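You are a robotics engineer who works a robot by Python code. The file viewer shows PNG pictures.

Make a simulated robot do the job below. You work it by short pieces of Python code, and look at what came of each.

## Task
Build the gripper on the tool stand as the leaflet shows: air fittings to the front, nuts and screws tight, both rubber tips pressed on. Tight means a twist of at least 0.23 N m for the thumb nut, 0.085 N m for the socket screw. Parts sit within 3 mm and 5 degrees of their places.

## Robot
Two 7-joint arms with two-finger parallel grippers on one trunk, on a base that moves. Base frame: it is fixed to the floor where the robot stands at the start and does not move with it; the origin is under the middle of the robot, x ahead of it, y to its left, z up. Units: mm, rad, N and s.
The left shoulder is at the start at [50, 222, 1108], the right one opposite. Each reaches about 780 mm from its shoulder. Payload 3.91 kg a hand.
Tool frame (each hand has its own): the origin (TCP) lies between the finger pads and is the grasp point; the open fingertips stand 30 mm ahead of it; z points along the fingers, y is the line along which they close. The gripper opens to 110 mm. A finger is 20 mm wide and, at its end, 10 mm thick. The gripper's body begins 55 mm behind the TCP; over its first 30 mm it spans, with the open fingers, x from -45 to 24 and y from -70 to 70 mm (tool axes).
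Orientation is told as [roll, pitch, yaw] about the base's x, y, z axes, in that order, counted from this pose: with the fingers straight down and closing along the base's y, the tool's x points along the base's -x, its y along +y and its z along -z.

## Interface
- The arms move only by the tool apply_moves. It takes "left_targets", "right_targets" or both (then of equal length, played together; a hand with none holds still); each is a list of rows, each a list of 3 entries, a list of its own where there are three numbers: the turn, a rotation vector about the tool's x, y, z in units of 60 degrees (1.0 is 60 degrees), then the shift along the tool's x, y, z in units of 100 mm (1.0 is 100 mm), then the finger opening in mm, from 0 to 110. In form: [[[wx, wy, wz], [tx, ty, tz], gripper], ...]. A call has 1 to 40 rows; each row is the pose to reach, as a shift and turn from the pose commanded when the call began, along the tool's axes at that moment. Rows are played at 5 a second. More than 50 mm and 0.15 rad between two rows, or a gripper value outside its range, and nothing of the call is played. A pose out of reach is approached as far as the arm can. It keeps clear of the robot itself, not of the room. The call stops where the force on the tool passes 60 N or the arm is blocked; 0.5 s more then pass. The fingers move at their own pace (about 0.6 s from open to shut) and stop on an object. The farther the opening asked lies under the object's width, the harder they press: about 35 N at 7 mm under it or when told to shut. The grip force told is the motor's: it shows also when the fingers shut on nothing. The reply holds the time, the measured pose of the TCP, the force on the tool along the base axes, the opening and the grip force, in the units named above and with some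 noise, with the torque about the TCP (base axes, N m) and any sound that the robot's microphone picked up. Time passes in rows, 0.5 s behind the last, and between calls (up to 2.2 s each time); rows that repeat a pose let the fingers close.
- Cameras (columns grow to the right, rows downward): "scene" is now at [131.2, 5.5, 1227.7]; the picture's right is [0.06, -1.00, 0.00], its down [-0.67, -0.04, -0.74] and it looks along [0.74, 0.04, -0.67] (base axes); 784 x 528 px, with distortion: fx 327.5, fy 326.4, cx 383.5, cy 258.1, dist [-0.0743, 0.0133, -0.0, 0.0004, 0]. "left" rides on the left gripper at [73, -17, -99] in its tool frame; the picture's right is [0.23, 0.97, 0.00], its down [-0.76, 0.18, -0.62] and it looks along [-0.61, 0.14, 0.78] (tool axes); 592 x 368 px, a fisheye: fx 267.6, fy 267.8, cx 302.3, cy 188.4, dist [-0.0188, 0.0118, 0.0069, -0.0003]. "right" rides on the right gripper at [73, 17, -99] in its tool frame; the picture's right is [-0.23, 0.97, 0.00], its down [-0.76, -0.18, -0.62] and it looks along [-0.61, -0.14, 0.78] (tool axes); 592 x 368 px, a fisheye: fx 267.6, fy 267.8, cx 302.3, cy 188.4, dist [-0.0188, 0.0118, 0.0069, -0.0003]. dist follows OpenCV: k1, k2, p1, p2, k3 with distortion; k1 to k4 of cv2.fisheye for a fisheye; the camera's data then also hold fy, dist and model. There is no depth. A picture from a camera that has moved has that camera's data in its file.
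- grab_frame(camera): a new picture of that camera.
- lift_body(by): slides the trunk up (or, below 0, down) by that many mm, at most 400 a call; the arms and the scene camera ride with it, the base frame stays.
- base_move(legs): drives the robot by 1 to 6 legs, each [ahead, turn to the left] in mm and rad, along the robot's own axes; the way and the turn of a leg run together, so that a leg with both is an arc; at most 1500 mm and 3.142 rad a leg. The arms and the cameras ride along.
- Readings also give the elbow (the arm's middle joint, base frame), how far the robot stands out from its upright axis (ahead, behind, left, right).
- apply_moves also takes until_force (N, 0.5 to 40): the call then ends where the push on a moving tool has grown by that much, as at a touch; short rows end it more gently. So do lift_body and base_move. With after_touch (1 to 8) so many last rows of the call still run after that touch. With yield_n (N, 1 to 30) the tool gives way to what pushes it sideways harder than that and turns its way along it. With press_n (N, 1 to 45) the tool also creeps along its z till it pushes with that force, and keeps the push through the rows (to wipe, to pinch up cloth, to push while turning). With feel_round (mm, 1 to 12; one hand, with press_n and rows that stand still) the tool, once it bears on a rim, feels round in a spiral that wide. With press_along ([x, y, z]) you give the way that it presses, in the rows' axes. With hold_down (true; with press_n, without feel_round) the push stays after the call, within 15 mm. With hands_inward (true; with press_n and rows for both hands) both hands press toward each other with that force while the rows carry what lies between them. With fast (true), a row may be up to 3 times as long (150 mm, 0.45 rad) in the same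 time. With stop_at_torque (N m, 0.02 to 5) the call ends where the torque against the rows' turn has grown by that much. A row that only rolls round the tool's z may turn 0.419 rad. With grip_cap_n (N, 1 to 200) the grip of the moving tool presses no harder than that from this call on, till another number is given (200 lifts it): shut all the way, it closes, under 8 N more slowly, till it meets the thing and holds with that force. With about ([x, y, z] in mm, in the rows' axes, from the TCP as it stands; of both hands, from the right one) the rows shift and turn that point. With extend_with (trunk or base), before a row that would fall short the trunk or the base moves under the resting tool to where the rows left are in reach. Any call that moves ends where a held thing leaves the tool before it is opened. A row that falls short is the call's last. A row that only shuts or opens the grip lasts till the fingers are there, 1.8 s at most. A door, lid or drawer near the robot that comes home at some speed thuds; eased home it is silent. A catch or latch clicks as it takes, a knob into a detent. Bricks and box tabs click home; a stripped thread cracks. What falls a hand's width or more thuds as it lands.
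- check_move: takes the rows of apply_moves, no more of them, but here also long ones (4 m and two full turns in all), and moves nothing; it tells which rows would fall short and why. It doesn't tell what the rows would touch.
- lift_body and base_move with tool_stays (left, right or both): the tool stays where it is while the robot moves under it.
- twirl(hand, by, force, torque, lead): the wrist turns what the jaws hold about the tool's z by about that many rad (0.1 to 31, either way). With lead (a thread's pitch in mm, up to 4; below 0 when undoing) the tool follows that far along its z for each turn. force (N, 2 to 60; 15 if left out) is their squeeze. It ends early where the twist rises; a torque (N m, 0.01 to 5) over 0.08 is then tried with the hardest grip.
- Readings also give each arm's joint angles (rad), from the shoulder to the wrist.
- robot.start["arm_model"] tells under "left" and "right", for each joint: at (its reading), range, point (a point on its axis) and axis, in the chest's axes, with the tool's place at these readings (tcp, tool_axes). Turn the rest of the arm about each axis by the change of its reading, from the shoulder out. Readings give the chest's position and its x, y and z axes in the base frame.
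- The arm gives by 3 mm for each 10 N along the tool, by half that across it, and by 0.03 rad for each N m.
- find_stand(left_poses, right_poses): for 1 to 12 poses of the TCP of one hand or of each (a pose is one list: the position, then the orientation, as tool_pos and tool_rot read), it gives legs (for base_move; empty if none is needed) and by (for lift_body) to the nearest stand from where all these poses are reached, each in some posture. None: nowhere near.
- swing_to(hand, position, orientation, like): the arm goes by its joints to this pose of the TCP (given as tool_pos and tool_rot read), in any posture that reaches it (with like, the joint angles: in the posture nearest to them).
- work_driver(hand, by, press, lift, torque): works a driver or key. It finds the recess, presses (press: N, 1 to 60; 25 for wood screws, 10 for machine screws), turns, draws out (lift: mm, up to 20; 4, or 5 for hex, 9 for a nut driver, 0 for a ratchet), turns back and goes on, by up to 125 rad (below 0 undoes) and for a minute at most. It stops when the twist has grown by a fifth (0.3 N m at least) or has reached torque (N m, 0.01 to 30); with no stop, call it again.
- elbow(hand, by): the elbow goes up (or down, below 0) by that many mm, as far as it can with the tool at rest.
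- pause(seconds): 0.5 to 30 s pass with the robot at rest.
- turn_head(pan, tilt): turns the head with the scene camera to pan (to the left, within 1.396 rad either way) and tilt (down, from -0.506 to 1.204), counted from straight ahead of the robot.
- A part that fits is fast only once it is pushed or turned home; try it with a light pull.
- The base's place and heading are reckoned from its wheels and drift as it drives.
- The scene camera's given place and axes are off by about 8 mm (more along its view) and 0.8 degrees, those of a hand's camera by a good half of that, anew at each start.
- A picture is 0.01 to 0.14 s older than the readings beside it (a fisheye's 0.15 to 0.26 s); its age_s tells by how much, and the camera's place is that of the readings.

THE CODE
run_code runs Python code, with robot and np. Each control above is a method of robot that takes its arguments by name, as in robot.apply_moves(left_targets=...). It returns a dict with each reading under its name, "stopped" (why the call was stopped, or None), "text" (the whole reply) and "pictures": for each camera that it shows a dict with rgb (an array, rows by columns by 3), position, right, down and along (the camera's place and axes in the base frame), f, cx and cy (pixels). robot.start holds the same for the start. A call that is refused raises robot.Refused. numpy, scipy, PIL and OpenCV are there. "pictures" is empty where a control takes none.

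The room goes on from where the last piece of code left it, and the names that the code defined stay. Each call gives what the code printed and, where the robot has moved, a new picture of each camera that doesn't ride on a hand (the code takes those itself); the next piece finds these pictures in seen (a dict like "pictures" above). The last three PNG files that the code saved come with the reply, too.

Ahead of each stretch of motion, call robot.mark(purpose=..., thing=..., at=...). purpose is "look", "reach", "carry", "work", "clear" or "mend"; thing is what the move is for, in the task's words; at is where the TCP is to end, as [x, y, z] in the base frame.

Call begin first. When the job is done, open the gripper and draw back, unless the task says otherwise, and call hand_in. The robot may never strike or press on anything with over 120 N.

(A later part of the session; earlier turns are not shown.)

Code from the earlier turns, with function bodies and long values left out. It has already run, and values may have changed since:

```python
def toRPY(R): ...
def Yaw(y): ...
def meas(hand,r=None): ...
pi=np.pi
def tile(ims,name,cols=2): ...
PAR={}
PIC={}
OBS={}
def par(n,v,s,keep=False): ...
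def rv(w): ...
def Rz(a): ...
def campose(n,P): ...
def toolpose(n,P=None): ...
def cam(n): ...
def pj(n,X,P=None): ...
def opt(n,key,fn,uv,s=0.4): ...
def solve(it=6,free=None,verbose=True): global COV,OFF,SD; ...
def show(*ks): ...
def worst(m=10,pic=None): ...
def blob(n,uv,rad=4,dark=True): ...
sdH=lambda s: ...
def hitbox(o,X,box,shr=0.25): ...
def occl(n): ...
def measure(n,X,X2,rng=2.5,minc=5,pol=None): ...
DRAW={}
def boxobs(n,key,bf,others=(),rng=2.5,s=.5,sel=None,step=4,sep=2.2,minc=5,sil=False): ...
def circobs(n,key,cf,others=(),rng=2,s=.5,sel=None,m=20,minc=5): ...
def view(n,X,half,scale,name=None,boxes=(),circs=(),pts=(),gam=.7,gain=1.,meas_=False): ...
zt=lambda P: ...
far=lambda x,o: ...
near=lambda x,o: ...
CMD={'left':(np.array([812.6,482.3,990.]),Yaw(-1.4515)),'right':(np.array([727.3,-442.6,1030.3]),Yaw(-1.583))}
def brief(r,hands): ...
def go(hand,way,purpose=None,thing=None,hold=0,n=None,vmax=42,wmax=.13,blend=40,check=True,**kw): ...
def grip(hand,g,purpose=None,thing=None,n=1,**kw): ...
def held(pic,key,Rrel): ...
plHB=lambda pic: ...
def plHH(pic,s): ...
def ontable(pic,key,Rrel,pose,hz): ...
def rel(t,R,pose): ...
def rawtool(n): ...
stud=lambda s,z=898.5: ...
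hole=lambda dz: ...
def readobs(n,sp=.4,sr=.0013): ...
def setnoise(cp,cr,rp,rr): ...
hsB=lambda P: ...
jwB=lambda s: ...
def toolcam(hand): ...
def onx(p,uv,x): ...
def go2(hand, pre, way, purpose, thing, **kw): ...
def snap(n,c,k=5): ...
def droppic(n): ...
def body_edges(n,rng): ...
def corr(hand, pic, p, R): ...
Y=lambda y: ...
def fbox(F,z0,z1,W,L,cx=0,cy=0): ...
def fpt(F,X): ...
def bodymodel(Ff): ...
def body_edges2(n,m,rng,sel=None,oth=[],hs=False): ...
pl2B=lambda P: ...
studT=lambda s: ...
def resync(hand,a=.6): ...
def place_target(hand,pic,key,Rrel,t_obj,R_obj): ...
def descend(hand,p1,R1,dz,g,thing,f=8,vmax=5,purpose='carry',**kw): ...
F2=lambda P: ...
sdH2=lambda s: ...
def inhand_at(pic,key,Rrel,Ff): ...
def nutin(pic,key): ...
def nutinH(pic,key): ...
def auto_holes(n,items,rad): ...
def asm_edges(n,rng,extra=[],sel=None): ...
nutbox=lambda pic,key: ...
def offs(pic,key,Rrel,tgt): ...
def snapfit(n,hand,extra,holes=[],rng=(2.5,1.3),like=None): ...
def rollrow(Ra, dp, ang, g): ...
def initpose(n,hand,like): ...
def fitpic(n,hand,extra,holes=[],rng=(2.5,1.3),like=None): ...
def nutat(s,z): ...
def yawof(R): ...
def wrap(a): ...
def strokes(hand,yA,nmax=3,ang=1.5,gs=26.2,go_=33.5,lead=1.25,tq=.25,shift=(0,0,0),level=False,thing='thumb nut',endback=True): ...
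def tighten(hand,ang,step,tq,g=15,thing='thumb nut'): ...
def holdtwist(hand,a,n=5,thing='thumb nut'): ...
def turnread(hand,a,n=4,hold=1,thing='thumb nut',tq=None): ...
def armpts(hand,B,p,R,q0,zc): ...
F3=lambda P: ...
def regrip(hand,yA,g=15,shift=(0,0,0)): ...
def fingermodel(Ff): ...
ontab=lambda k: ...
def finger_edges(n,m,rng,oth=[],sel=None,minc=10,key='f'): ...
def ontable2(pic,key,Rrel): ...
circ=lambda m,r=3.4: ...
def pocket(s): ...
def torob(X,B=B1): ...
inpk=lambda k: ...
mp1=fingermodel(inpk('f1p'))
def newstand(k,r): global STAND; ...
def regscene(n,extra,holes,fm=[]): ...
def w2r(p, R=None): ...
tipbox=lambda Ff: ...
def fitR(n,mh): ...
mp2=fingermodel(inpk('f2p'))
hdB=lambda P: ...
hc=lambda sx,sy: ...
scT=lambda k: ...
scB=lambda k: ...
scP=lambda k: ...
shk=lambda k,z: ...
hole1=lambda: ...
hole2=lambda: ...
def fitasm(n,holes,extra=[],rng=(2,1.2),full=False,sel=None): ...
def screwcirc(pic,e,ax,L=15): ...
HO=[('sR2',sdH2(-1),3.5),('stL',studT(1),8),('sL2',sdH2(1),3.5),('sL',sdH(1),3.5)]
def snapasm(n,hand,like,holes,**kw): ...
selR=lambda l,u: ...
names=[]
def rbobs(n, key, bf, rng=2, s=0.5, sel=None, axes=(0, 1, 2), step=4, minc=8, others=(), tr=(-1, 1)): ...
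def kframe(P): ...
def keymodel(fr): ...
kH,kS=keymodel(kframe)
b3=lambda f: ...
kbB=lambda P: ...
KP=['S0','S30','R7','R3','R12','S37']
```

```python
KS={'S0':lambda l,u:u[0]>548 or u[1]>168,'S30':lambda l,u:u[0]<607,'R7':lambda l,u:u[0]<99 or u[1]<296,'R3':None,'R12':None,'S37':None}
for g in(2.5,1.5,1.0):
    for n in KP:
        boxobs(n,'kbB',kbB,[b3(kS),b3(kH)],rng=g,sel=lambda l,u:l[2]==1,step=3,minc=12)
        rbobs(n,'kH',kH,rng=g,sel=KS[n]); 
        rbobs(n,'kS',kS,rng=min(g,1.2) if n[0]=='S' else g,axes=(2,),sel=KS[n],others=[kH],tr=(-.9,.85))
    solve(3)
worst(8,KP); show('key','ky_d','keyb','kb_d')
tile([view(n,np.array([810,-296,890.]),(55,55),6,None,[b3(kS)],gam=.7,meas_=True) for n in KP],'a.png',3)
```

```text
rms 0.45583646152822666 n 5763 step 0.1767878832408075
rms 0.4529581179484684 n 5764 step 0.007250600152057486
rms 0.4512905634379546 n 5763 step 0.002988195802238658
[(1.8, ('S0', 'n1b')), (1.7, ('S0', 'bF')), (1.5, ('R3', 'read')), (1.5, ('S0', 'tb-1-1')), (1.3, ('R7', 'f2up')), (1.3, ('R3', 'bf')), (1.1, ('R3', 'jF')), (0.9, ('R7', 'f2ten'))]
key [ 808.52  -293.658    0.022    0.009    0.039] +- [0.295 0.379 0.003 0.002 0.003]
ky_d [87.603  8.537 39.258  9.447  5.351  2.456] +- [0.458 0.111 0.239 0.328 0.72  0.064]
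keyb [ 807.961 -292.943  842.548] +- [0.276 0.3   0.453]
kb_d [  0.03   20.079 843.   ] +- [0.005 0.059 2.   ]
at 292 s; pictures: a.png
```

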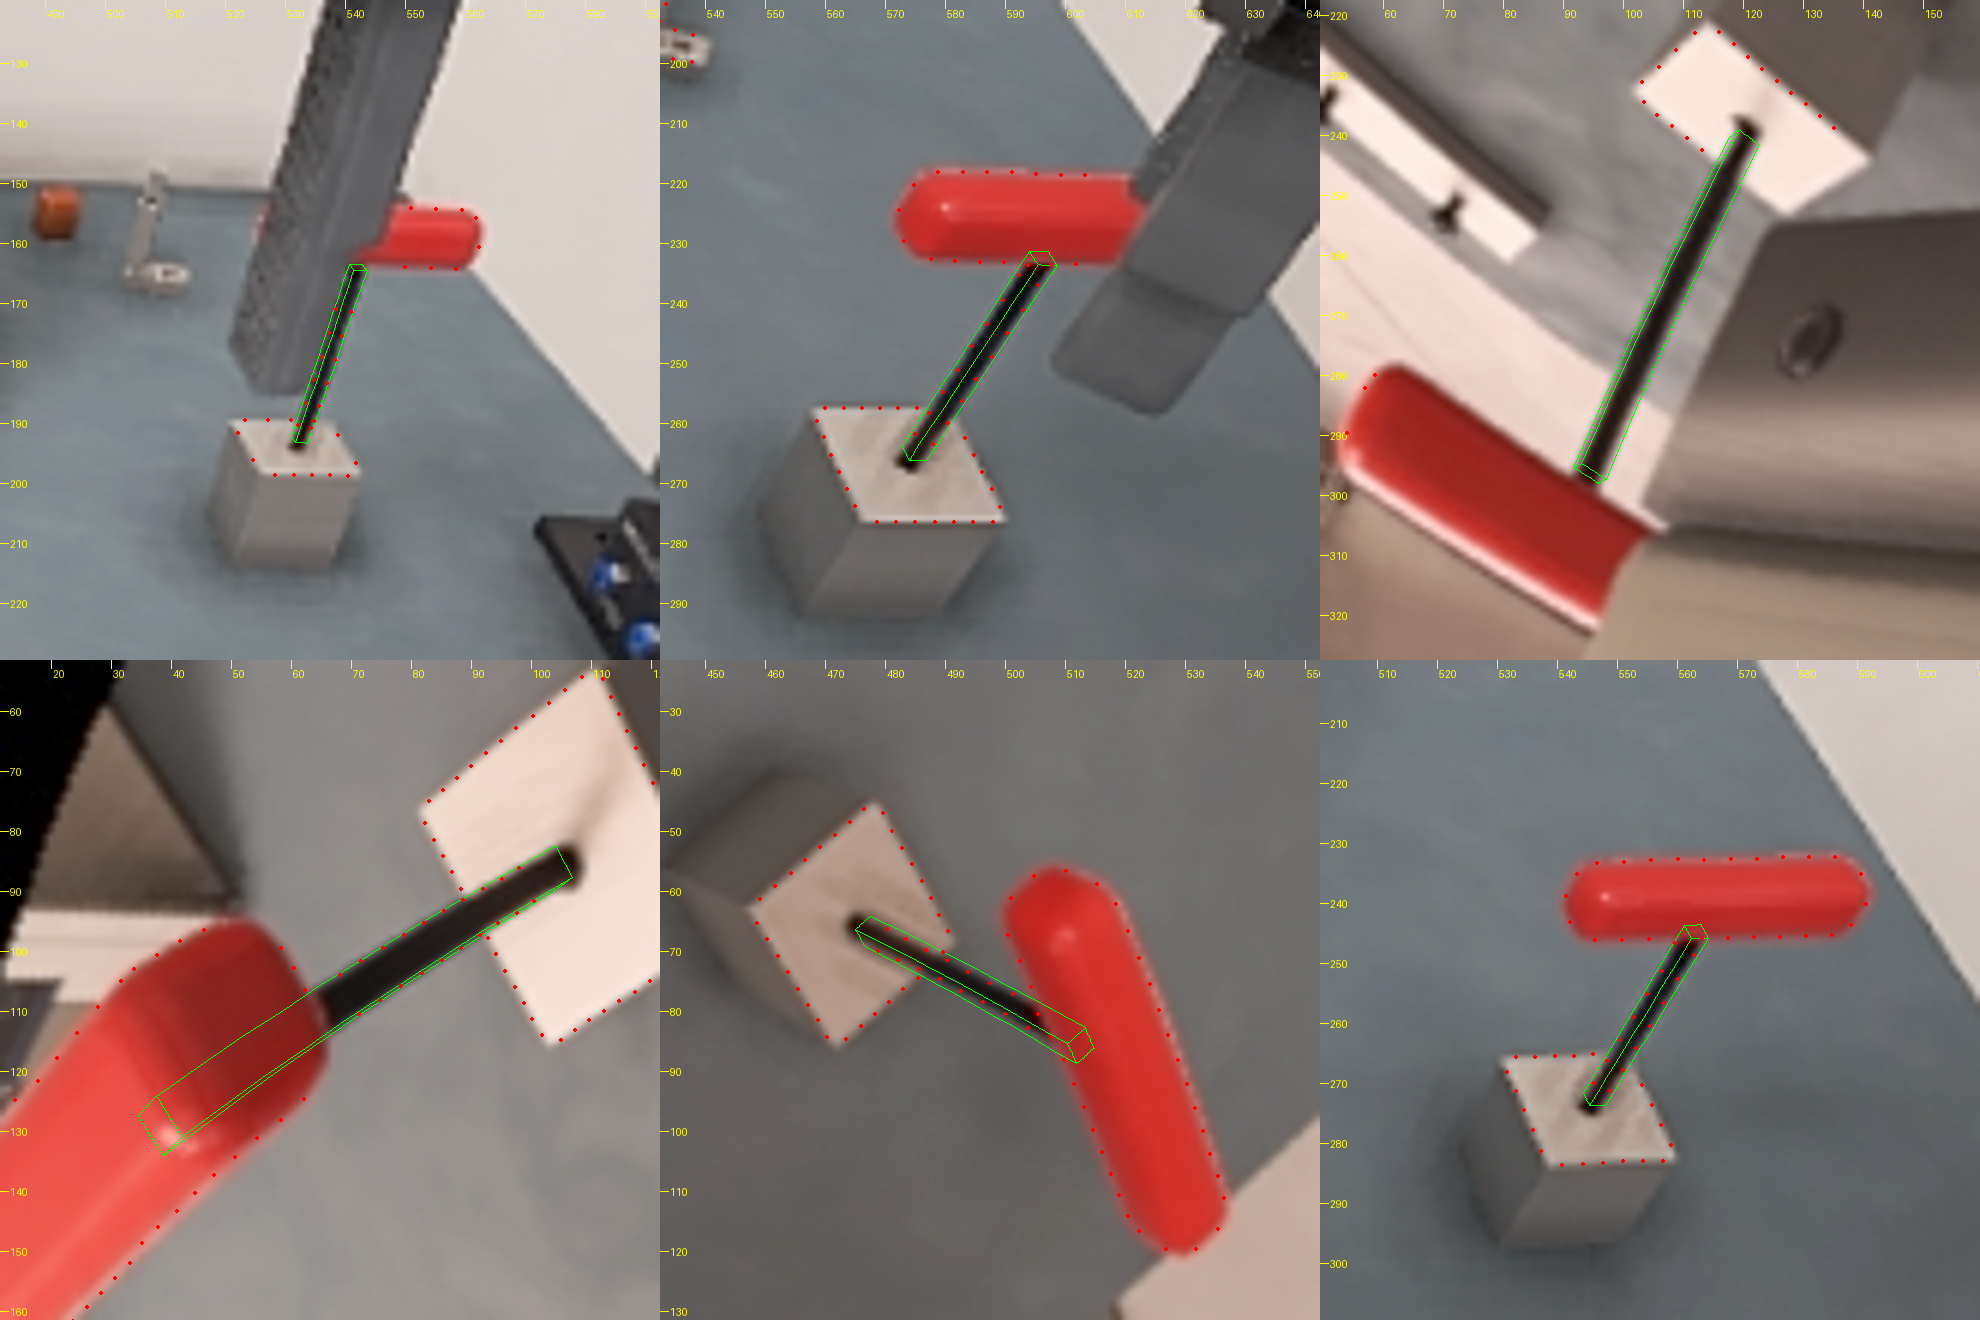

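```python
p0,Ra=CMD['right']
q=np.array([670.6,19.8,984.4])
r=go2('right',[(q,Ra,17),(q,Ra,17)],[(q+[0,-1.5,22],Ra,17),(q+[0,-8,46],Ra,20)],'clear','socket screw')
def keygrasp(dz):
    o,R=kframe(PAR); return o+R[:,2]*(PAR['ky_d'][0]+dz), R@Yaw(-pi/2)
t,Rk=w2r(*keygrasp(48)); print(t,toRPY(Rk))
r=go('right',[([700,-80,1040],Ra,30),(t+[-8,16,42],Rk,38),(t,Rk,38)],'reach','hex key',hold=2,blend=35,vmax=40)
snap('R27','right'); initpose('R27','right','R24'); readobs('R27',1.2,.0015); snap('S38','scene')
tile([view('R27',(300,110),(100,100),4,None,[b3(kH),b3(kS),kbB],gam=.7),view('S38',hole1()/2+hole2()/2,(50,50),8,None,gam=.7)],'a.png',2)
```

```text
t=293.6 stopped=None
 right p=[ 668.1   12.1 1031.5] rpy=[0.0, -0.002, -1.552] dev=[-2.5  0.3  1.1] drot=[-1.  1. -3.] F=[0.2, -0.9, -0.2] T=[-0.01, 0.03, -0.04] w=20.0 grip=0.0 q=[ 1.54  0.16 -1.43  1.87 -1.56  1.71  0.04] 
 chest z 1187.2 ["right joints allow a turn about the tool's z of: [2.967, -2.967]", 'stops so far: 1']
[ 809.28 -297.2   978.56] [-0.01  0.02 -1.53]
t=296.5 stopped=None
 right p=[ 807.2 -296.9  979.7] rpy=[-0.006, 0.023, -1.539] dev=[-2.08  0.3   1.14] drot=[ 1. -3. -5.] F=[0.6, 0.5, 0.1] T=[0.0, 0.0, -0.02] w=38.1 grip=0.1 q=[ 1.4   0.86 -1.39  1.57 -1.66  1.61 -0.98] 
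 chest z 1187.2 ["right joints allow a turn about the tool's z of: [4.014, -1.92]", 'stops so far: 1']
at 297 s; pictures: scene, a.png
```

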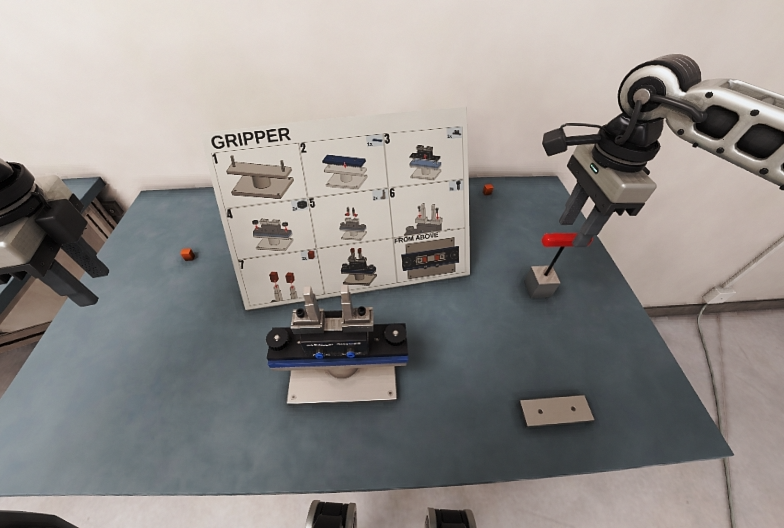

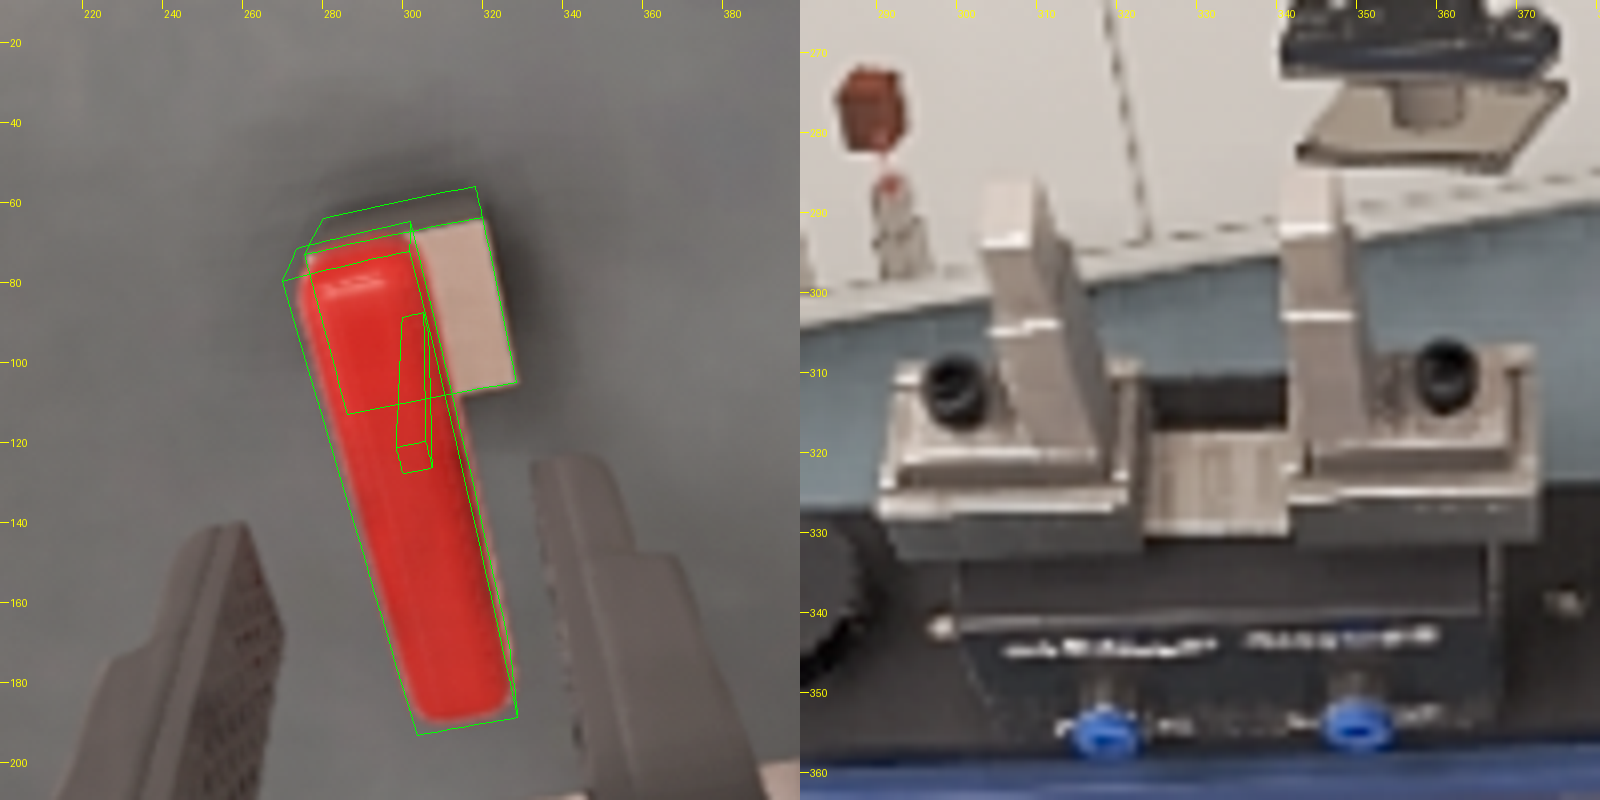

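```python
for g in(2,1.2):
    boxobs('R27','kbB',kbB,[b3(kS),b3(kH)],rng=g,sel=lambda l,u:l[2]==1,step=3,minc=12); rbobs('R27','kH',kH,rng=g); solve(3)
worst(4,['R27']); show('key','ky_d')
t_,R_=toolpose('R27'); o,R=kframe(PAR); print('handle in tool',R_.T@(kH(PAR)[0]-t_),'axis',R_.T@-R[:,2],'long',R_.T@R[:,1])
initpose('R19','right','R17'); readobs('R19',1.2,.0015); fitasm('R19',HO[:1]+HO[2:3]); fitasm('S38',[])
tile([view('R19',hole1(),(20,20),16,None,mp1['boxes'],circs=[(hole1()+[0,0,z],np.eye(3),4.3) for z in(0,5,8)],gam=.6),view('S38',hole1(),(14,14),23,None,mp1['boxes'],circs=[(hole1()+[0,0,z],np.eye(3),4.3) for z in(0,5,8)],gam=.6),view('S38',hole2(),(14,14),23,None,mp2['boxes'],circs=[(hole2()+[0,0,z],np.eye(3),4.3) for z in(0,5,8)],gam=.6)],'a.png',3)
```

```text
rms 0.4537512398153351 n 5841 step 0.038255873952877405
rms 0.4538745531007941 n 5841 step 0.002732867805737342
[(1.1, ('R27', 'read')), (0.7, ('R27', 'kH')), (0.2, ('R27', 'kbB'))]
key [ 808.604 -293.81     0.02     0.01     0.035] +- [0.291 0.365 0.003 0.002 0.002]
ky_d [87.595  8.507 39.507  9.511  5.46   2.456] +- [0.446 0.068 0.19  0.271 0.552 0.064]
handle in tool [-0.29  2.11 47.49] axis [-0. -0.  1.] long [1. 0. 0.]
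sR2 [ 0.9 -0.3]; sL2 [0.2 0.4]; [(1.1, ('R19', 'p2up')), (1.0, ('R19', 'p2ten')), (0.8, ('R19', 'sL2')), (0.7, ('R19', 'bdB'))]
[(1.7, ('S38', 'p2up')), (1.5, ('S38', 'p2ten')), (1.4, ('S38', 'p2foot')), (1.1, ('S38', 'p1ten'))]
at 297 s; pictures: a.png
```

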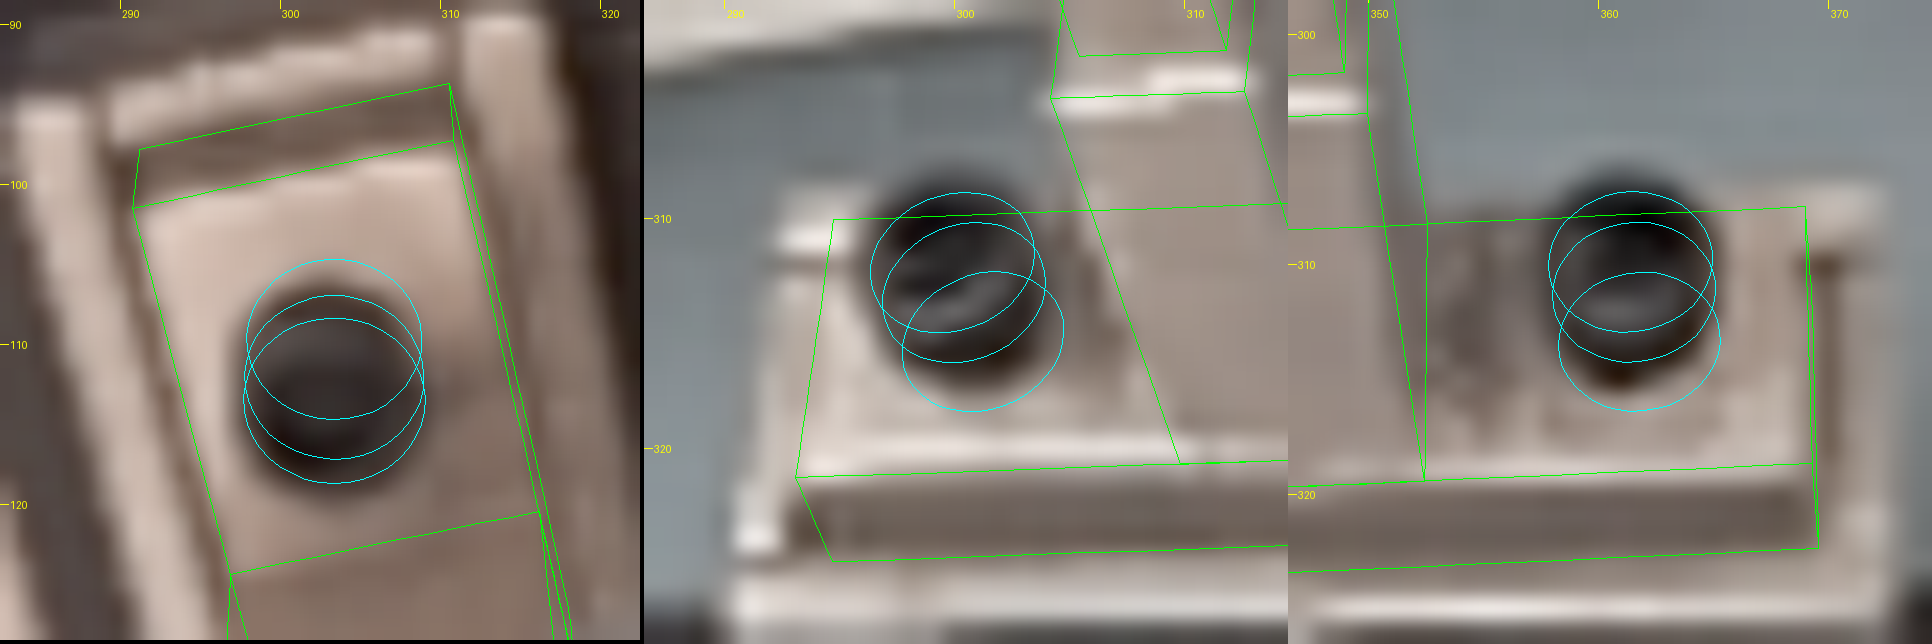

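```python
p,R=corr('right','R27',*keygrasp(-5)); p0,Ra=CMD['right']; dd=p-p0; print(dd)
ax=kframe(PAR)[1][:,2]; along=(dd@ax)*ax; p=p0+along+(dd-along)*.6
go('right',[(p+ax*30,R,34),(p,R,28)],'reach','hex key',vmax=20,blend=8,hold=2)
snap('R28','right'); initpose('R28','right','R27'); readobs('R28',1.2,.0015)
for g in(3,1.5):
    boxobs('R28','kbB',kbB,[b3(kS),b3(kH)],rng=g,sel=lambda l,u:l[2]==1,step=3,minc=12); rbobs('R28','kH',kH,rng=g); solve(3,free=lambda k:k=='n_R28',verbose=False)
t_,R_=toolpose('R28'); o,R=kframe(PAR); print('handle in tool',R_.T@(kH(PAR)[0]-t_),'axis',1000*R_.T@-R[:,2],'long',1000*R_.T@R[:,1],'shaft at block',R_.T@(o-t_))
view('R28',(300,150),(110,110),4,'a.png',[b3(kH),b3(kS),kbB],gam=.7,meas_=True)
```

```text
[  1.71   1.02 -52.49]
t=298.0 stopped=None
 right p=[ 809.3 -296.   926.3] rpy=[-0.014, 0.019, -1.538] dev=[-0.81  0.16  0.22] drot=[-0.  3. -1.] F=[-0.6, 0.0, -1.1] T=[-0.02, -0.01, 0.02] w=27.8 grip=0.0 q=[ 1.31  0.84 -1.43  1.53 -1.72  1.51 -1.  ] 
 chest z 1187.2 ["right joints allow a turn about the tool's z of: [4.014, -1.92]", 'stops so far: 1']
handle in tool [-0.48  0.78 -4.71] axis [  1.25   3.73 999.99] long [1000.      1.57   -1.26] shaft at block [-0.37  1.11 82.89]
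at 298 s; pictures: scene, a.png
```

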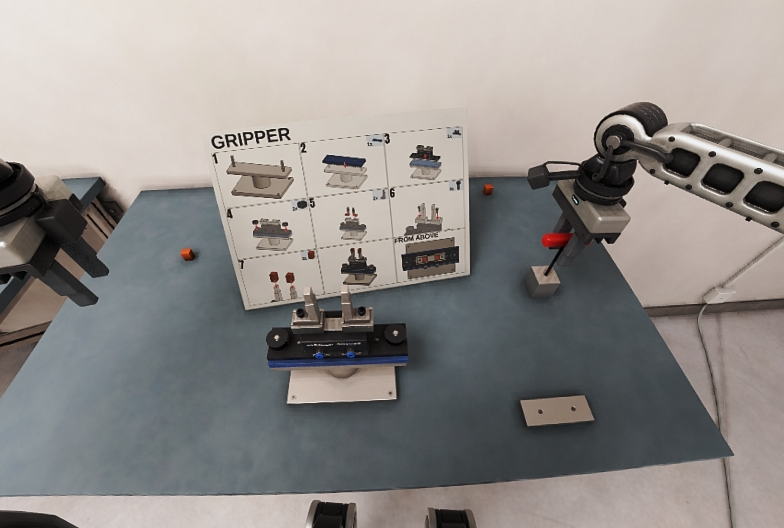

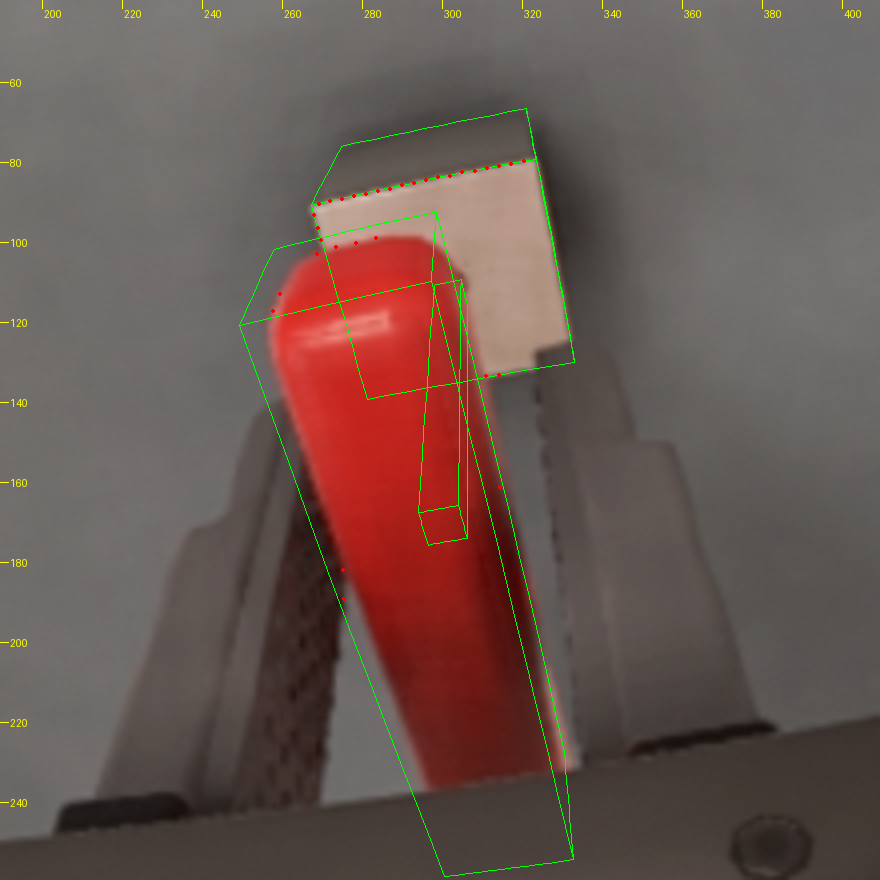

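```python
r=grip('right',0,'reach','hex key',n=2)
snap('R29','right'); initpose('R29','right','R28'); readobs('R29',1.2,.0015)
KEYG=(CMD['right'][0].copy(),CMD['right'][1].copy(),meas('right'))
if 15<r['right_gripper_width']<20 and np.linalg.norm(r['right_wrist_force'])<6:
    p0,Ra=CMD['right']
    go('right',[(p0+ax*66,Ra,0)],'carry','hex key',vmax=18)
    snap('R30','right'); initpose('R30','right','R28'); readobs('R30',1.2,.0015); snap('S39','scene')
    tile([view('R29',(300,120),(50,50),6,None,[kbB],gam=.7),view('R30',(300,105),(30,30),10,None,[kbB],gam=.7),view('S39',np.array([809,-294,880.]),(40,40),8,None,[kbB],gam=.7)],'a.png',3)
```

```text
t=298.8 stopped=None
 right p=[ 809.2 -296.1  926.5] rpy=[-0.014, 0.019, -1.538] dev=[-0.91  0.06  0.42] drot=[-0.  3. -1.] F=[-0.4, -0.5, 0.1] T=[-0.01, -0.01, -0.01] w=16.9 grip=35.4 q=[ 1.31  0.84 -1.43  1.53 -1.72  1.51 -0.99] 
 chest z 1187.2 ["right joints allow a turn about the tool's z of: [4.014, -1.92]", 'stops so far: 1']
t=300.4 stopped=None
 right p=[ 811.3 -297.3  993.8] rpy=[-0.014, 0.019, -1.538] dev=[0.55 0.2  1.73] drot=[-0.  3. -1.] F=[0.3, 0.5, -0.9] T=[0.0, 0.01, -0.03] w=16.9 grip=35.1 q=[ 1.42  0.85 -1.37  1.55 -1.65  1.66 -0.99] 
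 chest z 1187.2 ["right joints allow a turn about the tool's z of: [4.014, -1.92]", 'stops so far: 1']
at 300 s; pictures: scene, a.png
```

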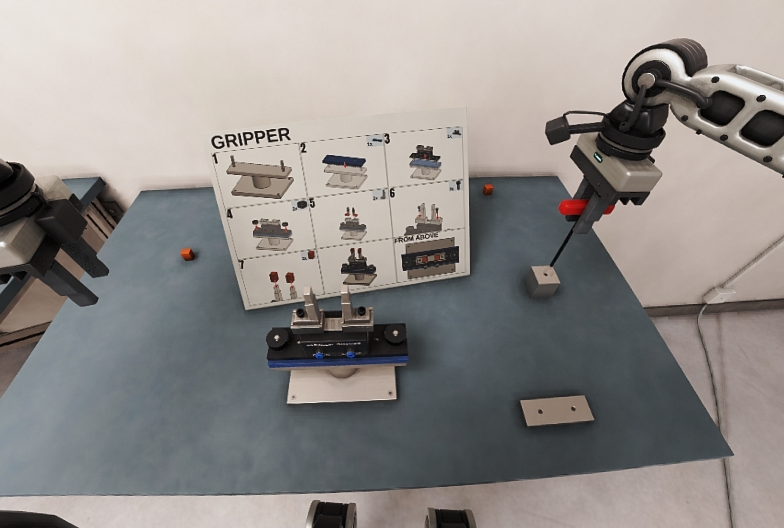

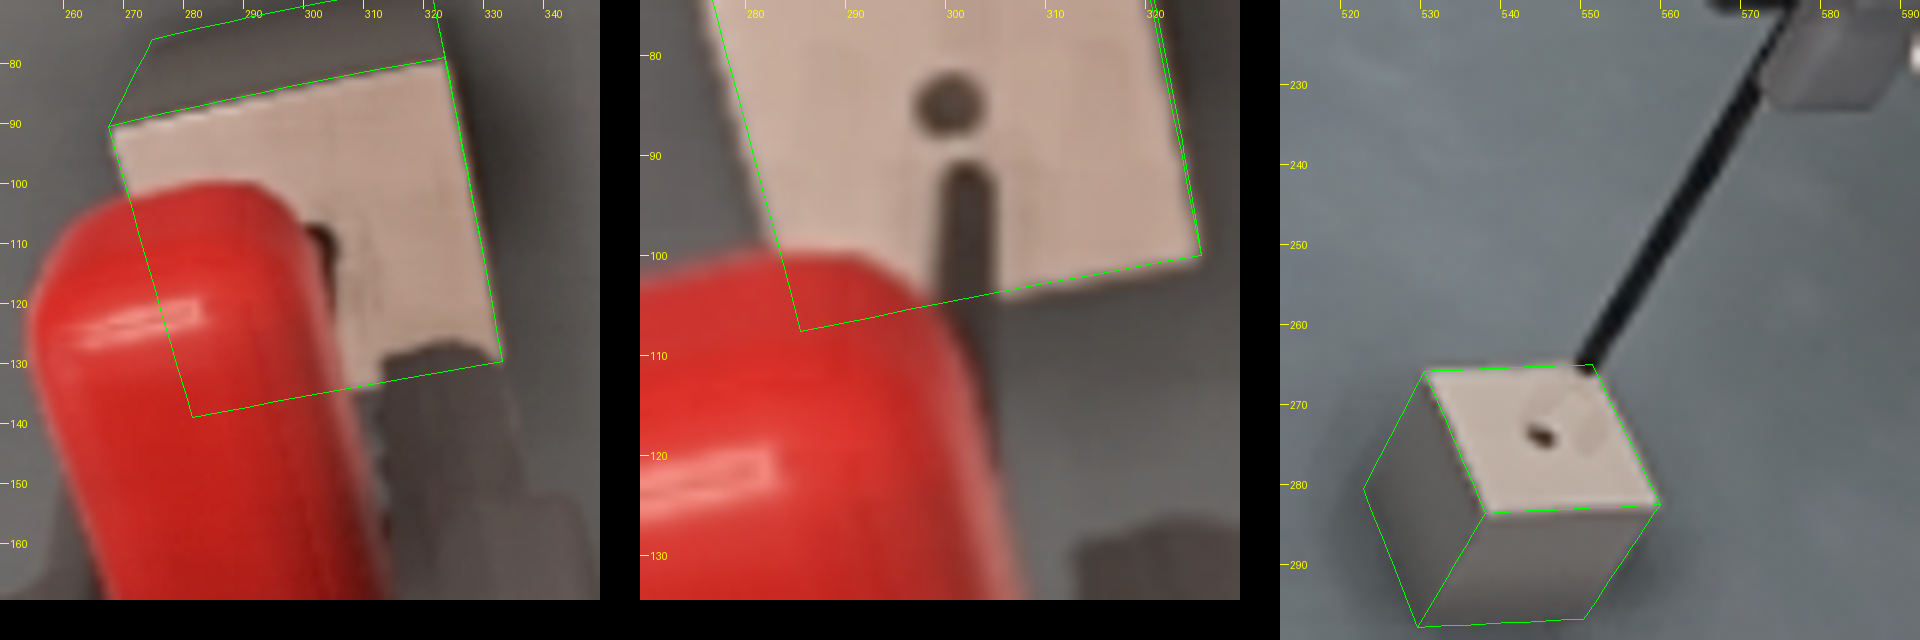

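```python
par('kyh',[-.5,0,-4.7,0,0,0],np.array([1,.5,.7,.02,.02,.01])); par('ky_L',[128],8)
def khf(pic):
    def fr(P):
        t,R=toolpose(pic,P); k=P['kyh']; Rk=R@rv(k[3:])@Yaw(-pi/2).T
        return t+R@k[:3]-Rk[:,2]*P['ky_d'][0],Rk
    return fr
def kheld(pic):
    fr=khf(pic); H,_=keymodel(fr)
    def T(P): o,R=fr(P); return o+R[:,2]*(P['ky_d'][0]-P['ky_L'][0])
    def S(P): o,R=fr(P); r=P['ky_d'][5]; return T(P)+R[:,2]*48,R,np.array([r+1e-6,r+1e-6,48]),r
    return H,S,T
H30,S30,T30=kheld('R30')
def rbobs2(n,key,bf,**kw):
    global occl
    oc=occl; occl=lambda n:[]
    try: rbobs(n,key,bf,**kw)
    finally: occl=oc
opt('R30','keyb',lambda P:P['keyb'],blob('R30',(300.3,85),5),.4); opt('S39','keyb',lambda P:P['keyb'],blob('S39',(545.2,274.1),3),.4)
opt('R30','ktip',T30,(302.3,92.9),.5); opt('S39','ktip',T30,(550.9,264.9),.5)
solve(2)
selH=lambda l,u:u[1]<232 and (u[0]<285 or u[1]<125)
for g in(2,1.2):
    for n in('R30','S39'): boxobs(n,'kbB',kbB,[b3(S30),b3(H30)],rng=g,sel=lambda l,u:l[2]==1,step=3,minc=12)
    rbobs2('R30','kH',H30,rng=g,sel=selH); rbobs2('R30','kS',S30,rng=min(g,1.5),axes=(2,),tr=(-.9,-.2),step=1.5,sel=lambda l,u:94<u[1]<102.5)
    rbobs2('S39','kS',S30,rng=1.2,axes=(2,),tr=(-.85,.55),step=3)
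    solve(3)
worst(8,['R30','S39']); show('kyh','ky_L','ky_d','keyb')
t_,R_=toolpose('R30'); tipK=R_.T@(T30(PAR)-t_); print('tip in tool',tipK,'hole-tip',PAR['keyb']-T30(PAR))
tile([view('R30',(295,140),(60,70),6,None,[b3(S30)],gam=.7,meas_=True),view('S39',np.array([809,-294,930.]),(50,58),7,None,[b3(H30)],pts=[T30(PAR)],gam=.7,meas_=True)],'a.png',2)
```

```text
rms 0.4603457781219133 n 6207 step 0.08723546040627243
rms 0.4586922812578715 n 6309 step 0.03930693584246566
rms 0.4582364202513193 n 6309 step 0.003468674039327752
[(0.9, ('R30', 'ktip')), (0.8, ('R30', 'read')), (0.5, ('S39', 'ktip')), (0.4, ('R30', 'kH')), (0.4, ('S39', 'kbB')), (0.3, ('S39', 'keyb')), (0.2, ('R30', 'kbB')), (0.2, ('R30', 'keyb'))]
kyh [-0.621 -0.3   -4.72  -0.008 -0.002  0.005] +- [0.277 0.228 0.602 0.002 0.004 0.004]
ky_L [131.466] +- [1.5]
ky_d [87.621  8.526 39.558  9.577  5.586  2.459] +- [0.429 0.062 0.172 0.179 0.398 0.054]
keyb [ 808.069 -293.115  842.524] +- [0.263 0.281 0.437]
tip in tool [ -0.82   0.78 126.74] hole-tip [ -2.13   1.89 -22.71]
at 300 s; pictures: a.png
```

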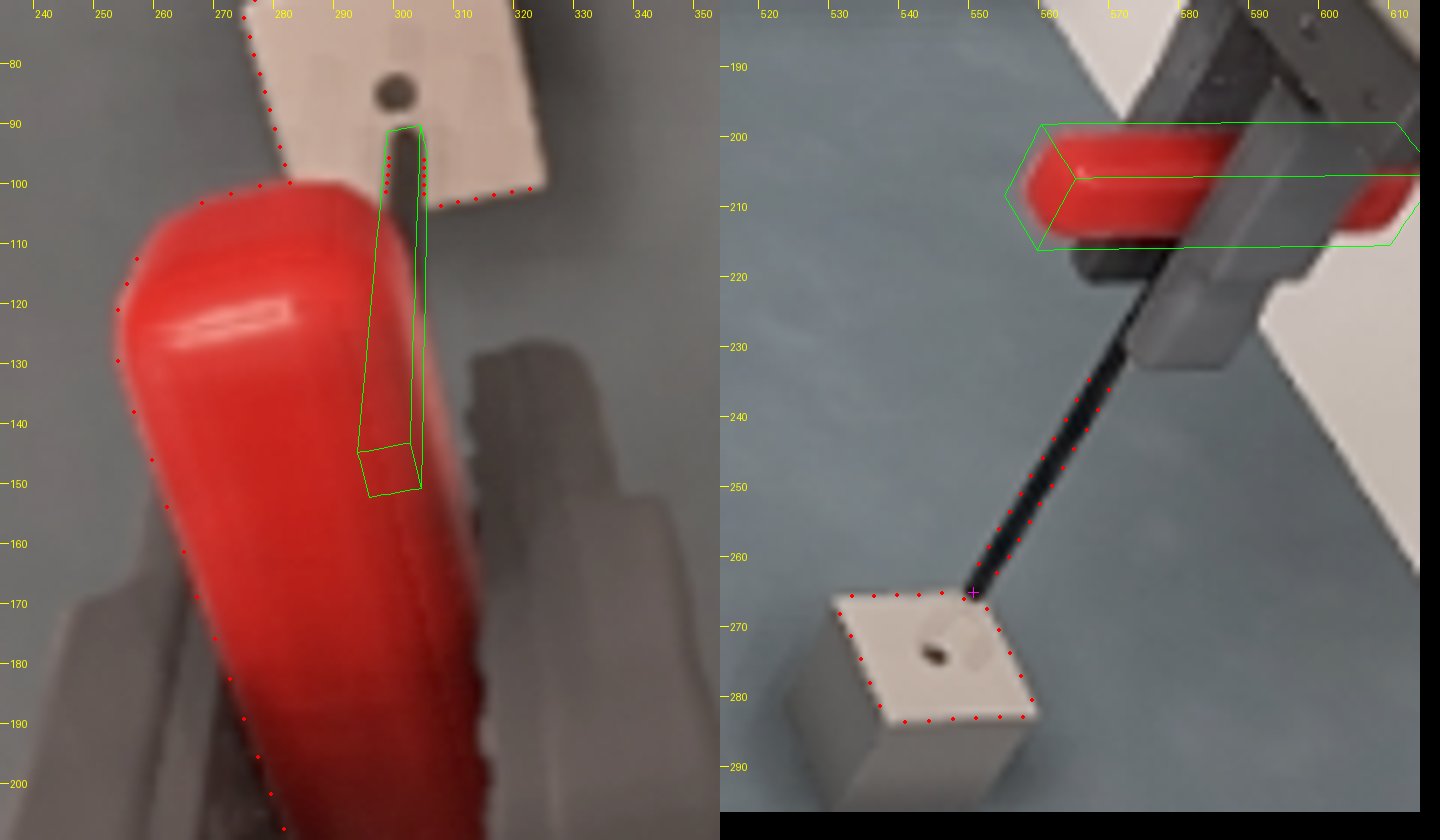

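```python
Rw=Yaw(-.6); head2=hole2()+[0,0,9.3]; head1=hole1()+[0,0,9.3]
t,Rw_=w2r(head2+[.8,-1,13]-Rw@tipK,Rw); print(t)
p0,Ra=CMD['right']
r=go('right',[(p0+[-25,55,62],Yaw(-1.35),0),(t+[14,-60,24],Yaw(-.7),0),(t+[0,-3,20],Rw_,0),(t,Rw_,0)],'carry','hex key',hold=2,blend=25,vmax=36)
snap('R31','right'); initpose('R31','right','R24'); readobs('R31',1.2,.0015); snap('S40','scene')
H31,S31,T31=kheld('R31')
LM=[('sR2',sdH2(-1),3.5),('sR',sdH(-1),3.5),('sL2',sdH2(1),3.5),('sL',sdH(1),3.5),('stL',studT(1),6),('stR',studT(-1),6)]
tile([view('R31',(300,110),(110,105),4,None,mp1['boxes']+mp2['boxes'],pts=[head2,T31(PAR)]+[f(PAR) for _,f,_ in LM],gam=.6),view('S40',head2,(35,35),12,None,pts=[head2,T31(PAR)],gam=.7)],'a.png',2)
```

```text
[ 669.49   22.59 1100.41]
t=303.5 stopped=None
 right p=[ 667.7   22.4 1100. ] rpy=[0.0, 0.001, -0.605] dev=[-1.79 -0.19 -0.41] drot=[ 1.  1. -2.] F=[-0.5, 0.1, -0.8] T=[0.03, 0.03, 0.03] w=16.9 grip=35.3 q=[ 1.75  0.12 -1.41  1.78 -1.35  1.71 -0.92] 
 chest z 1189.5 ["right joints allow a turn about the tool's z of: [4.538, -2.094]", 'stops so far: 1']
at 304 s; pictures: scene, a.png
```

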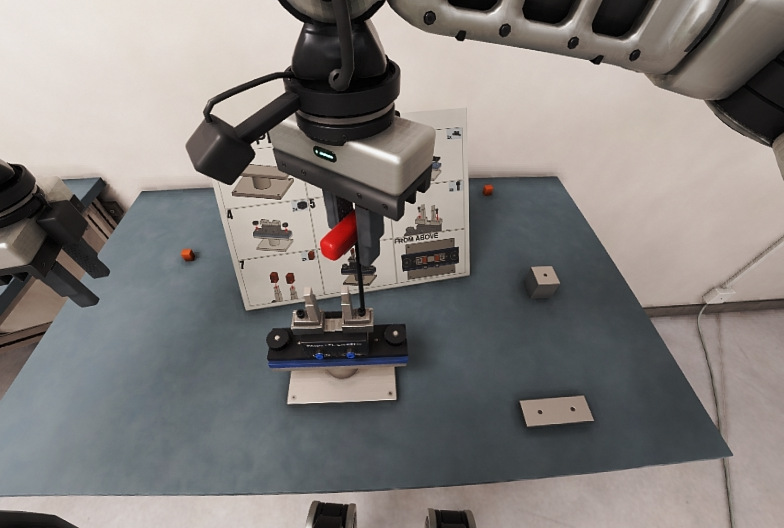

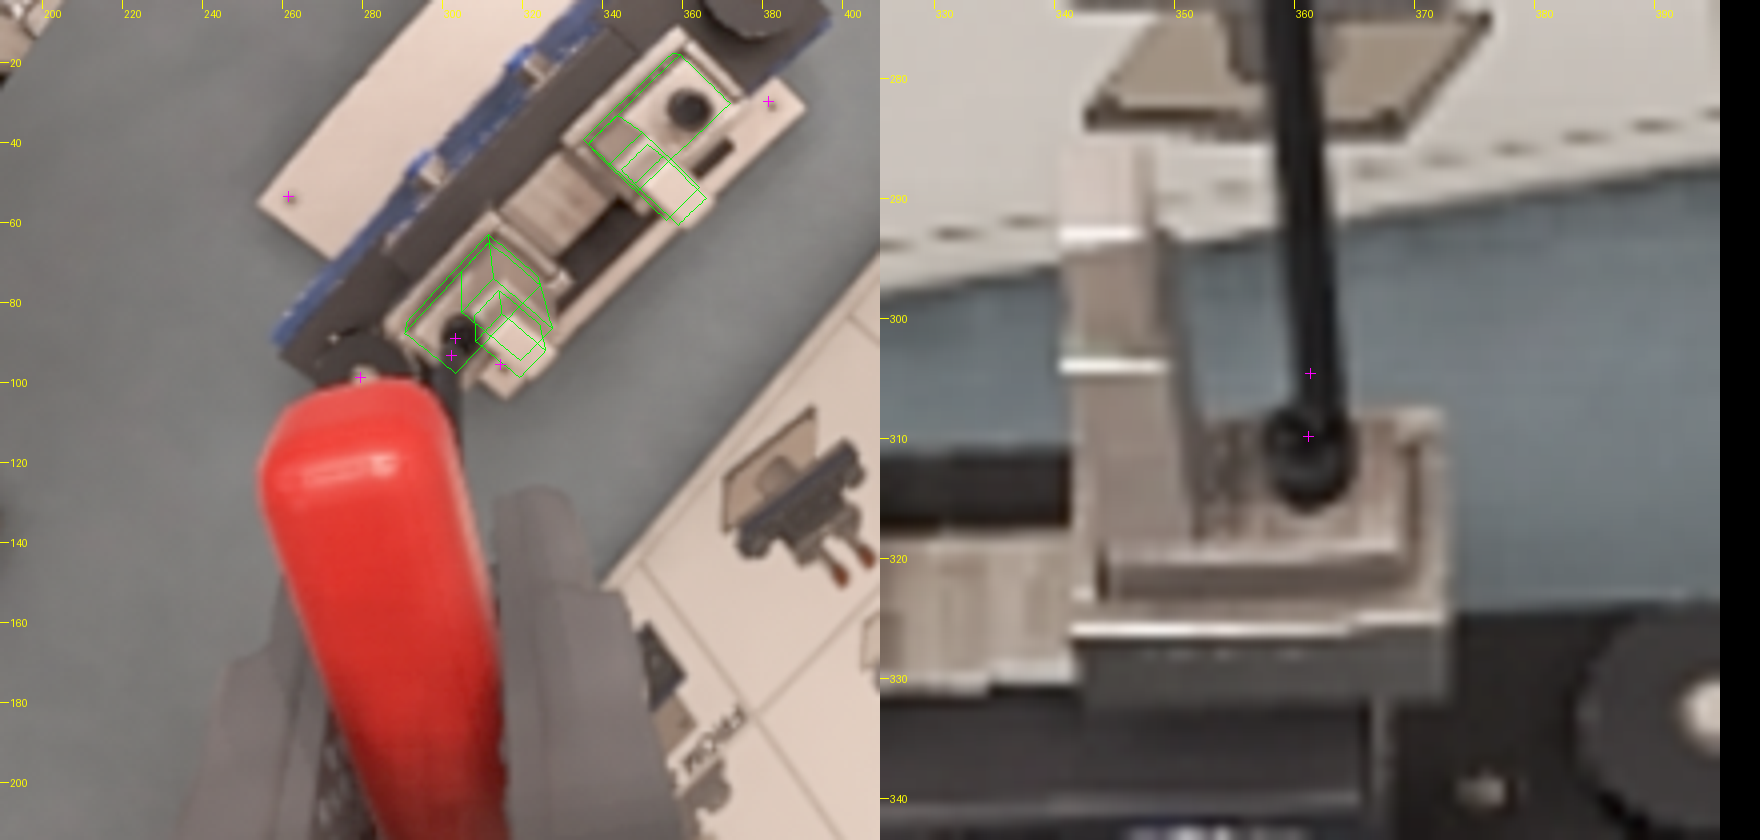

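```python
selK=lambda l,u: u[1]<97 or u[0]>316
fitasm('R31',[('sR',sdH(-1),3.5),('sL2',sdH2(1),3.5)],sel=selK)
fitasm('S40',[],sel=lambda l,u: not(355<u[0]<367 and u[1]<312))
par('h1',head1,1.);par('h2',head2,1.)
hc=lambda k,dz=0:(lambda P:(P[k]-[0,0,dz],np.eye(3),4.4))
for n,k in(('R31','h1'),('R19','h1'),('S38','h1'),('S38','h2'),('R31','h2')):
    circobs(n,k,hc(k),rng=1.5,sel=(lambda x,o:x[:2]@o[:2]<.2*np.linalg.norm(x[:2])*np.linalg.norm(o[:2])) if (n,k)!=('R31','h2') else (lambda x,o:False))
rbobs2('S40','kS',S31,rng=1.5,axes=(2,),tr=(-.85,.4),step=3)
solve(3); worst(6,['R31','S40']); show('h1','h2','kyh'); print(hole1(),hole2())
print('head - tip',PAR['h2']-T31(PAR))
tile([view('R31',(303,92),(18,18),22,None,[b3(S31)],circs=[hc('h2'),hc('h2',5)],gam=.45),view('R31',(303,92),(18,18),22,None,gam=.45),view('S40',(361,300),(18,18),22,None,[b3(S31)],circs=[hc('h2')],gam=.45),view('R31',PAR['h1'],(18,18),22,None,circs=[hc('h1'),hc('h1',5)],gam=.45)],'a.png',2)
```

```text
sR [0.8 0.9]; sL2 [0.1 0.3]; [(1.6, ('R31', 'jw-1')), (1.5, ('R31', 'p2foot')), (1.3, ('R31', 'p2ten')), (1.2, ('R31', 'jw1'))]
[(1.7, ('S40', 'p2ten')), (1.3, ('S40', 'p2up')), (1.0, ('S40', 'p1foot')), (1.0, ('S40', 'p2foot'))]
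rms 0.47033873179929897 n 6712 step 0.019051600109302267
[(1.6, ('S40', 'p2ten')), (1.5, ('R31', 'jw-1')), (1.2, ('R31', 'jw1')), (1.2, ('R31', 'p2ten')), (1.1, ('S40', 'p2up')), (1.1, ('R31', 'p1foot'))]
h1 [667.645  98.207 961.004] +- [0.207 0.227 0.453]
h2 [669.469  24.225 960.683] +- [0.607 0.316 0.86 ]
kyh [-0.683 -0.351 -4.623 -0.008 -0.003  0.005] +- [0.256 0.212 0.57  0.002 0.003 0.004]
[667.9   98.18 951.35] [669.32  24.28 951.35]
head - tip [  1.6    1.75 -11.  ]
at 304 s; pictures: a.png
```

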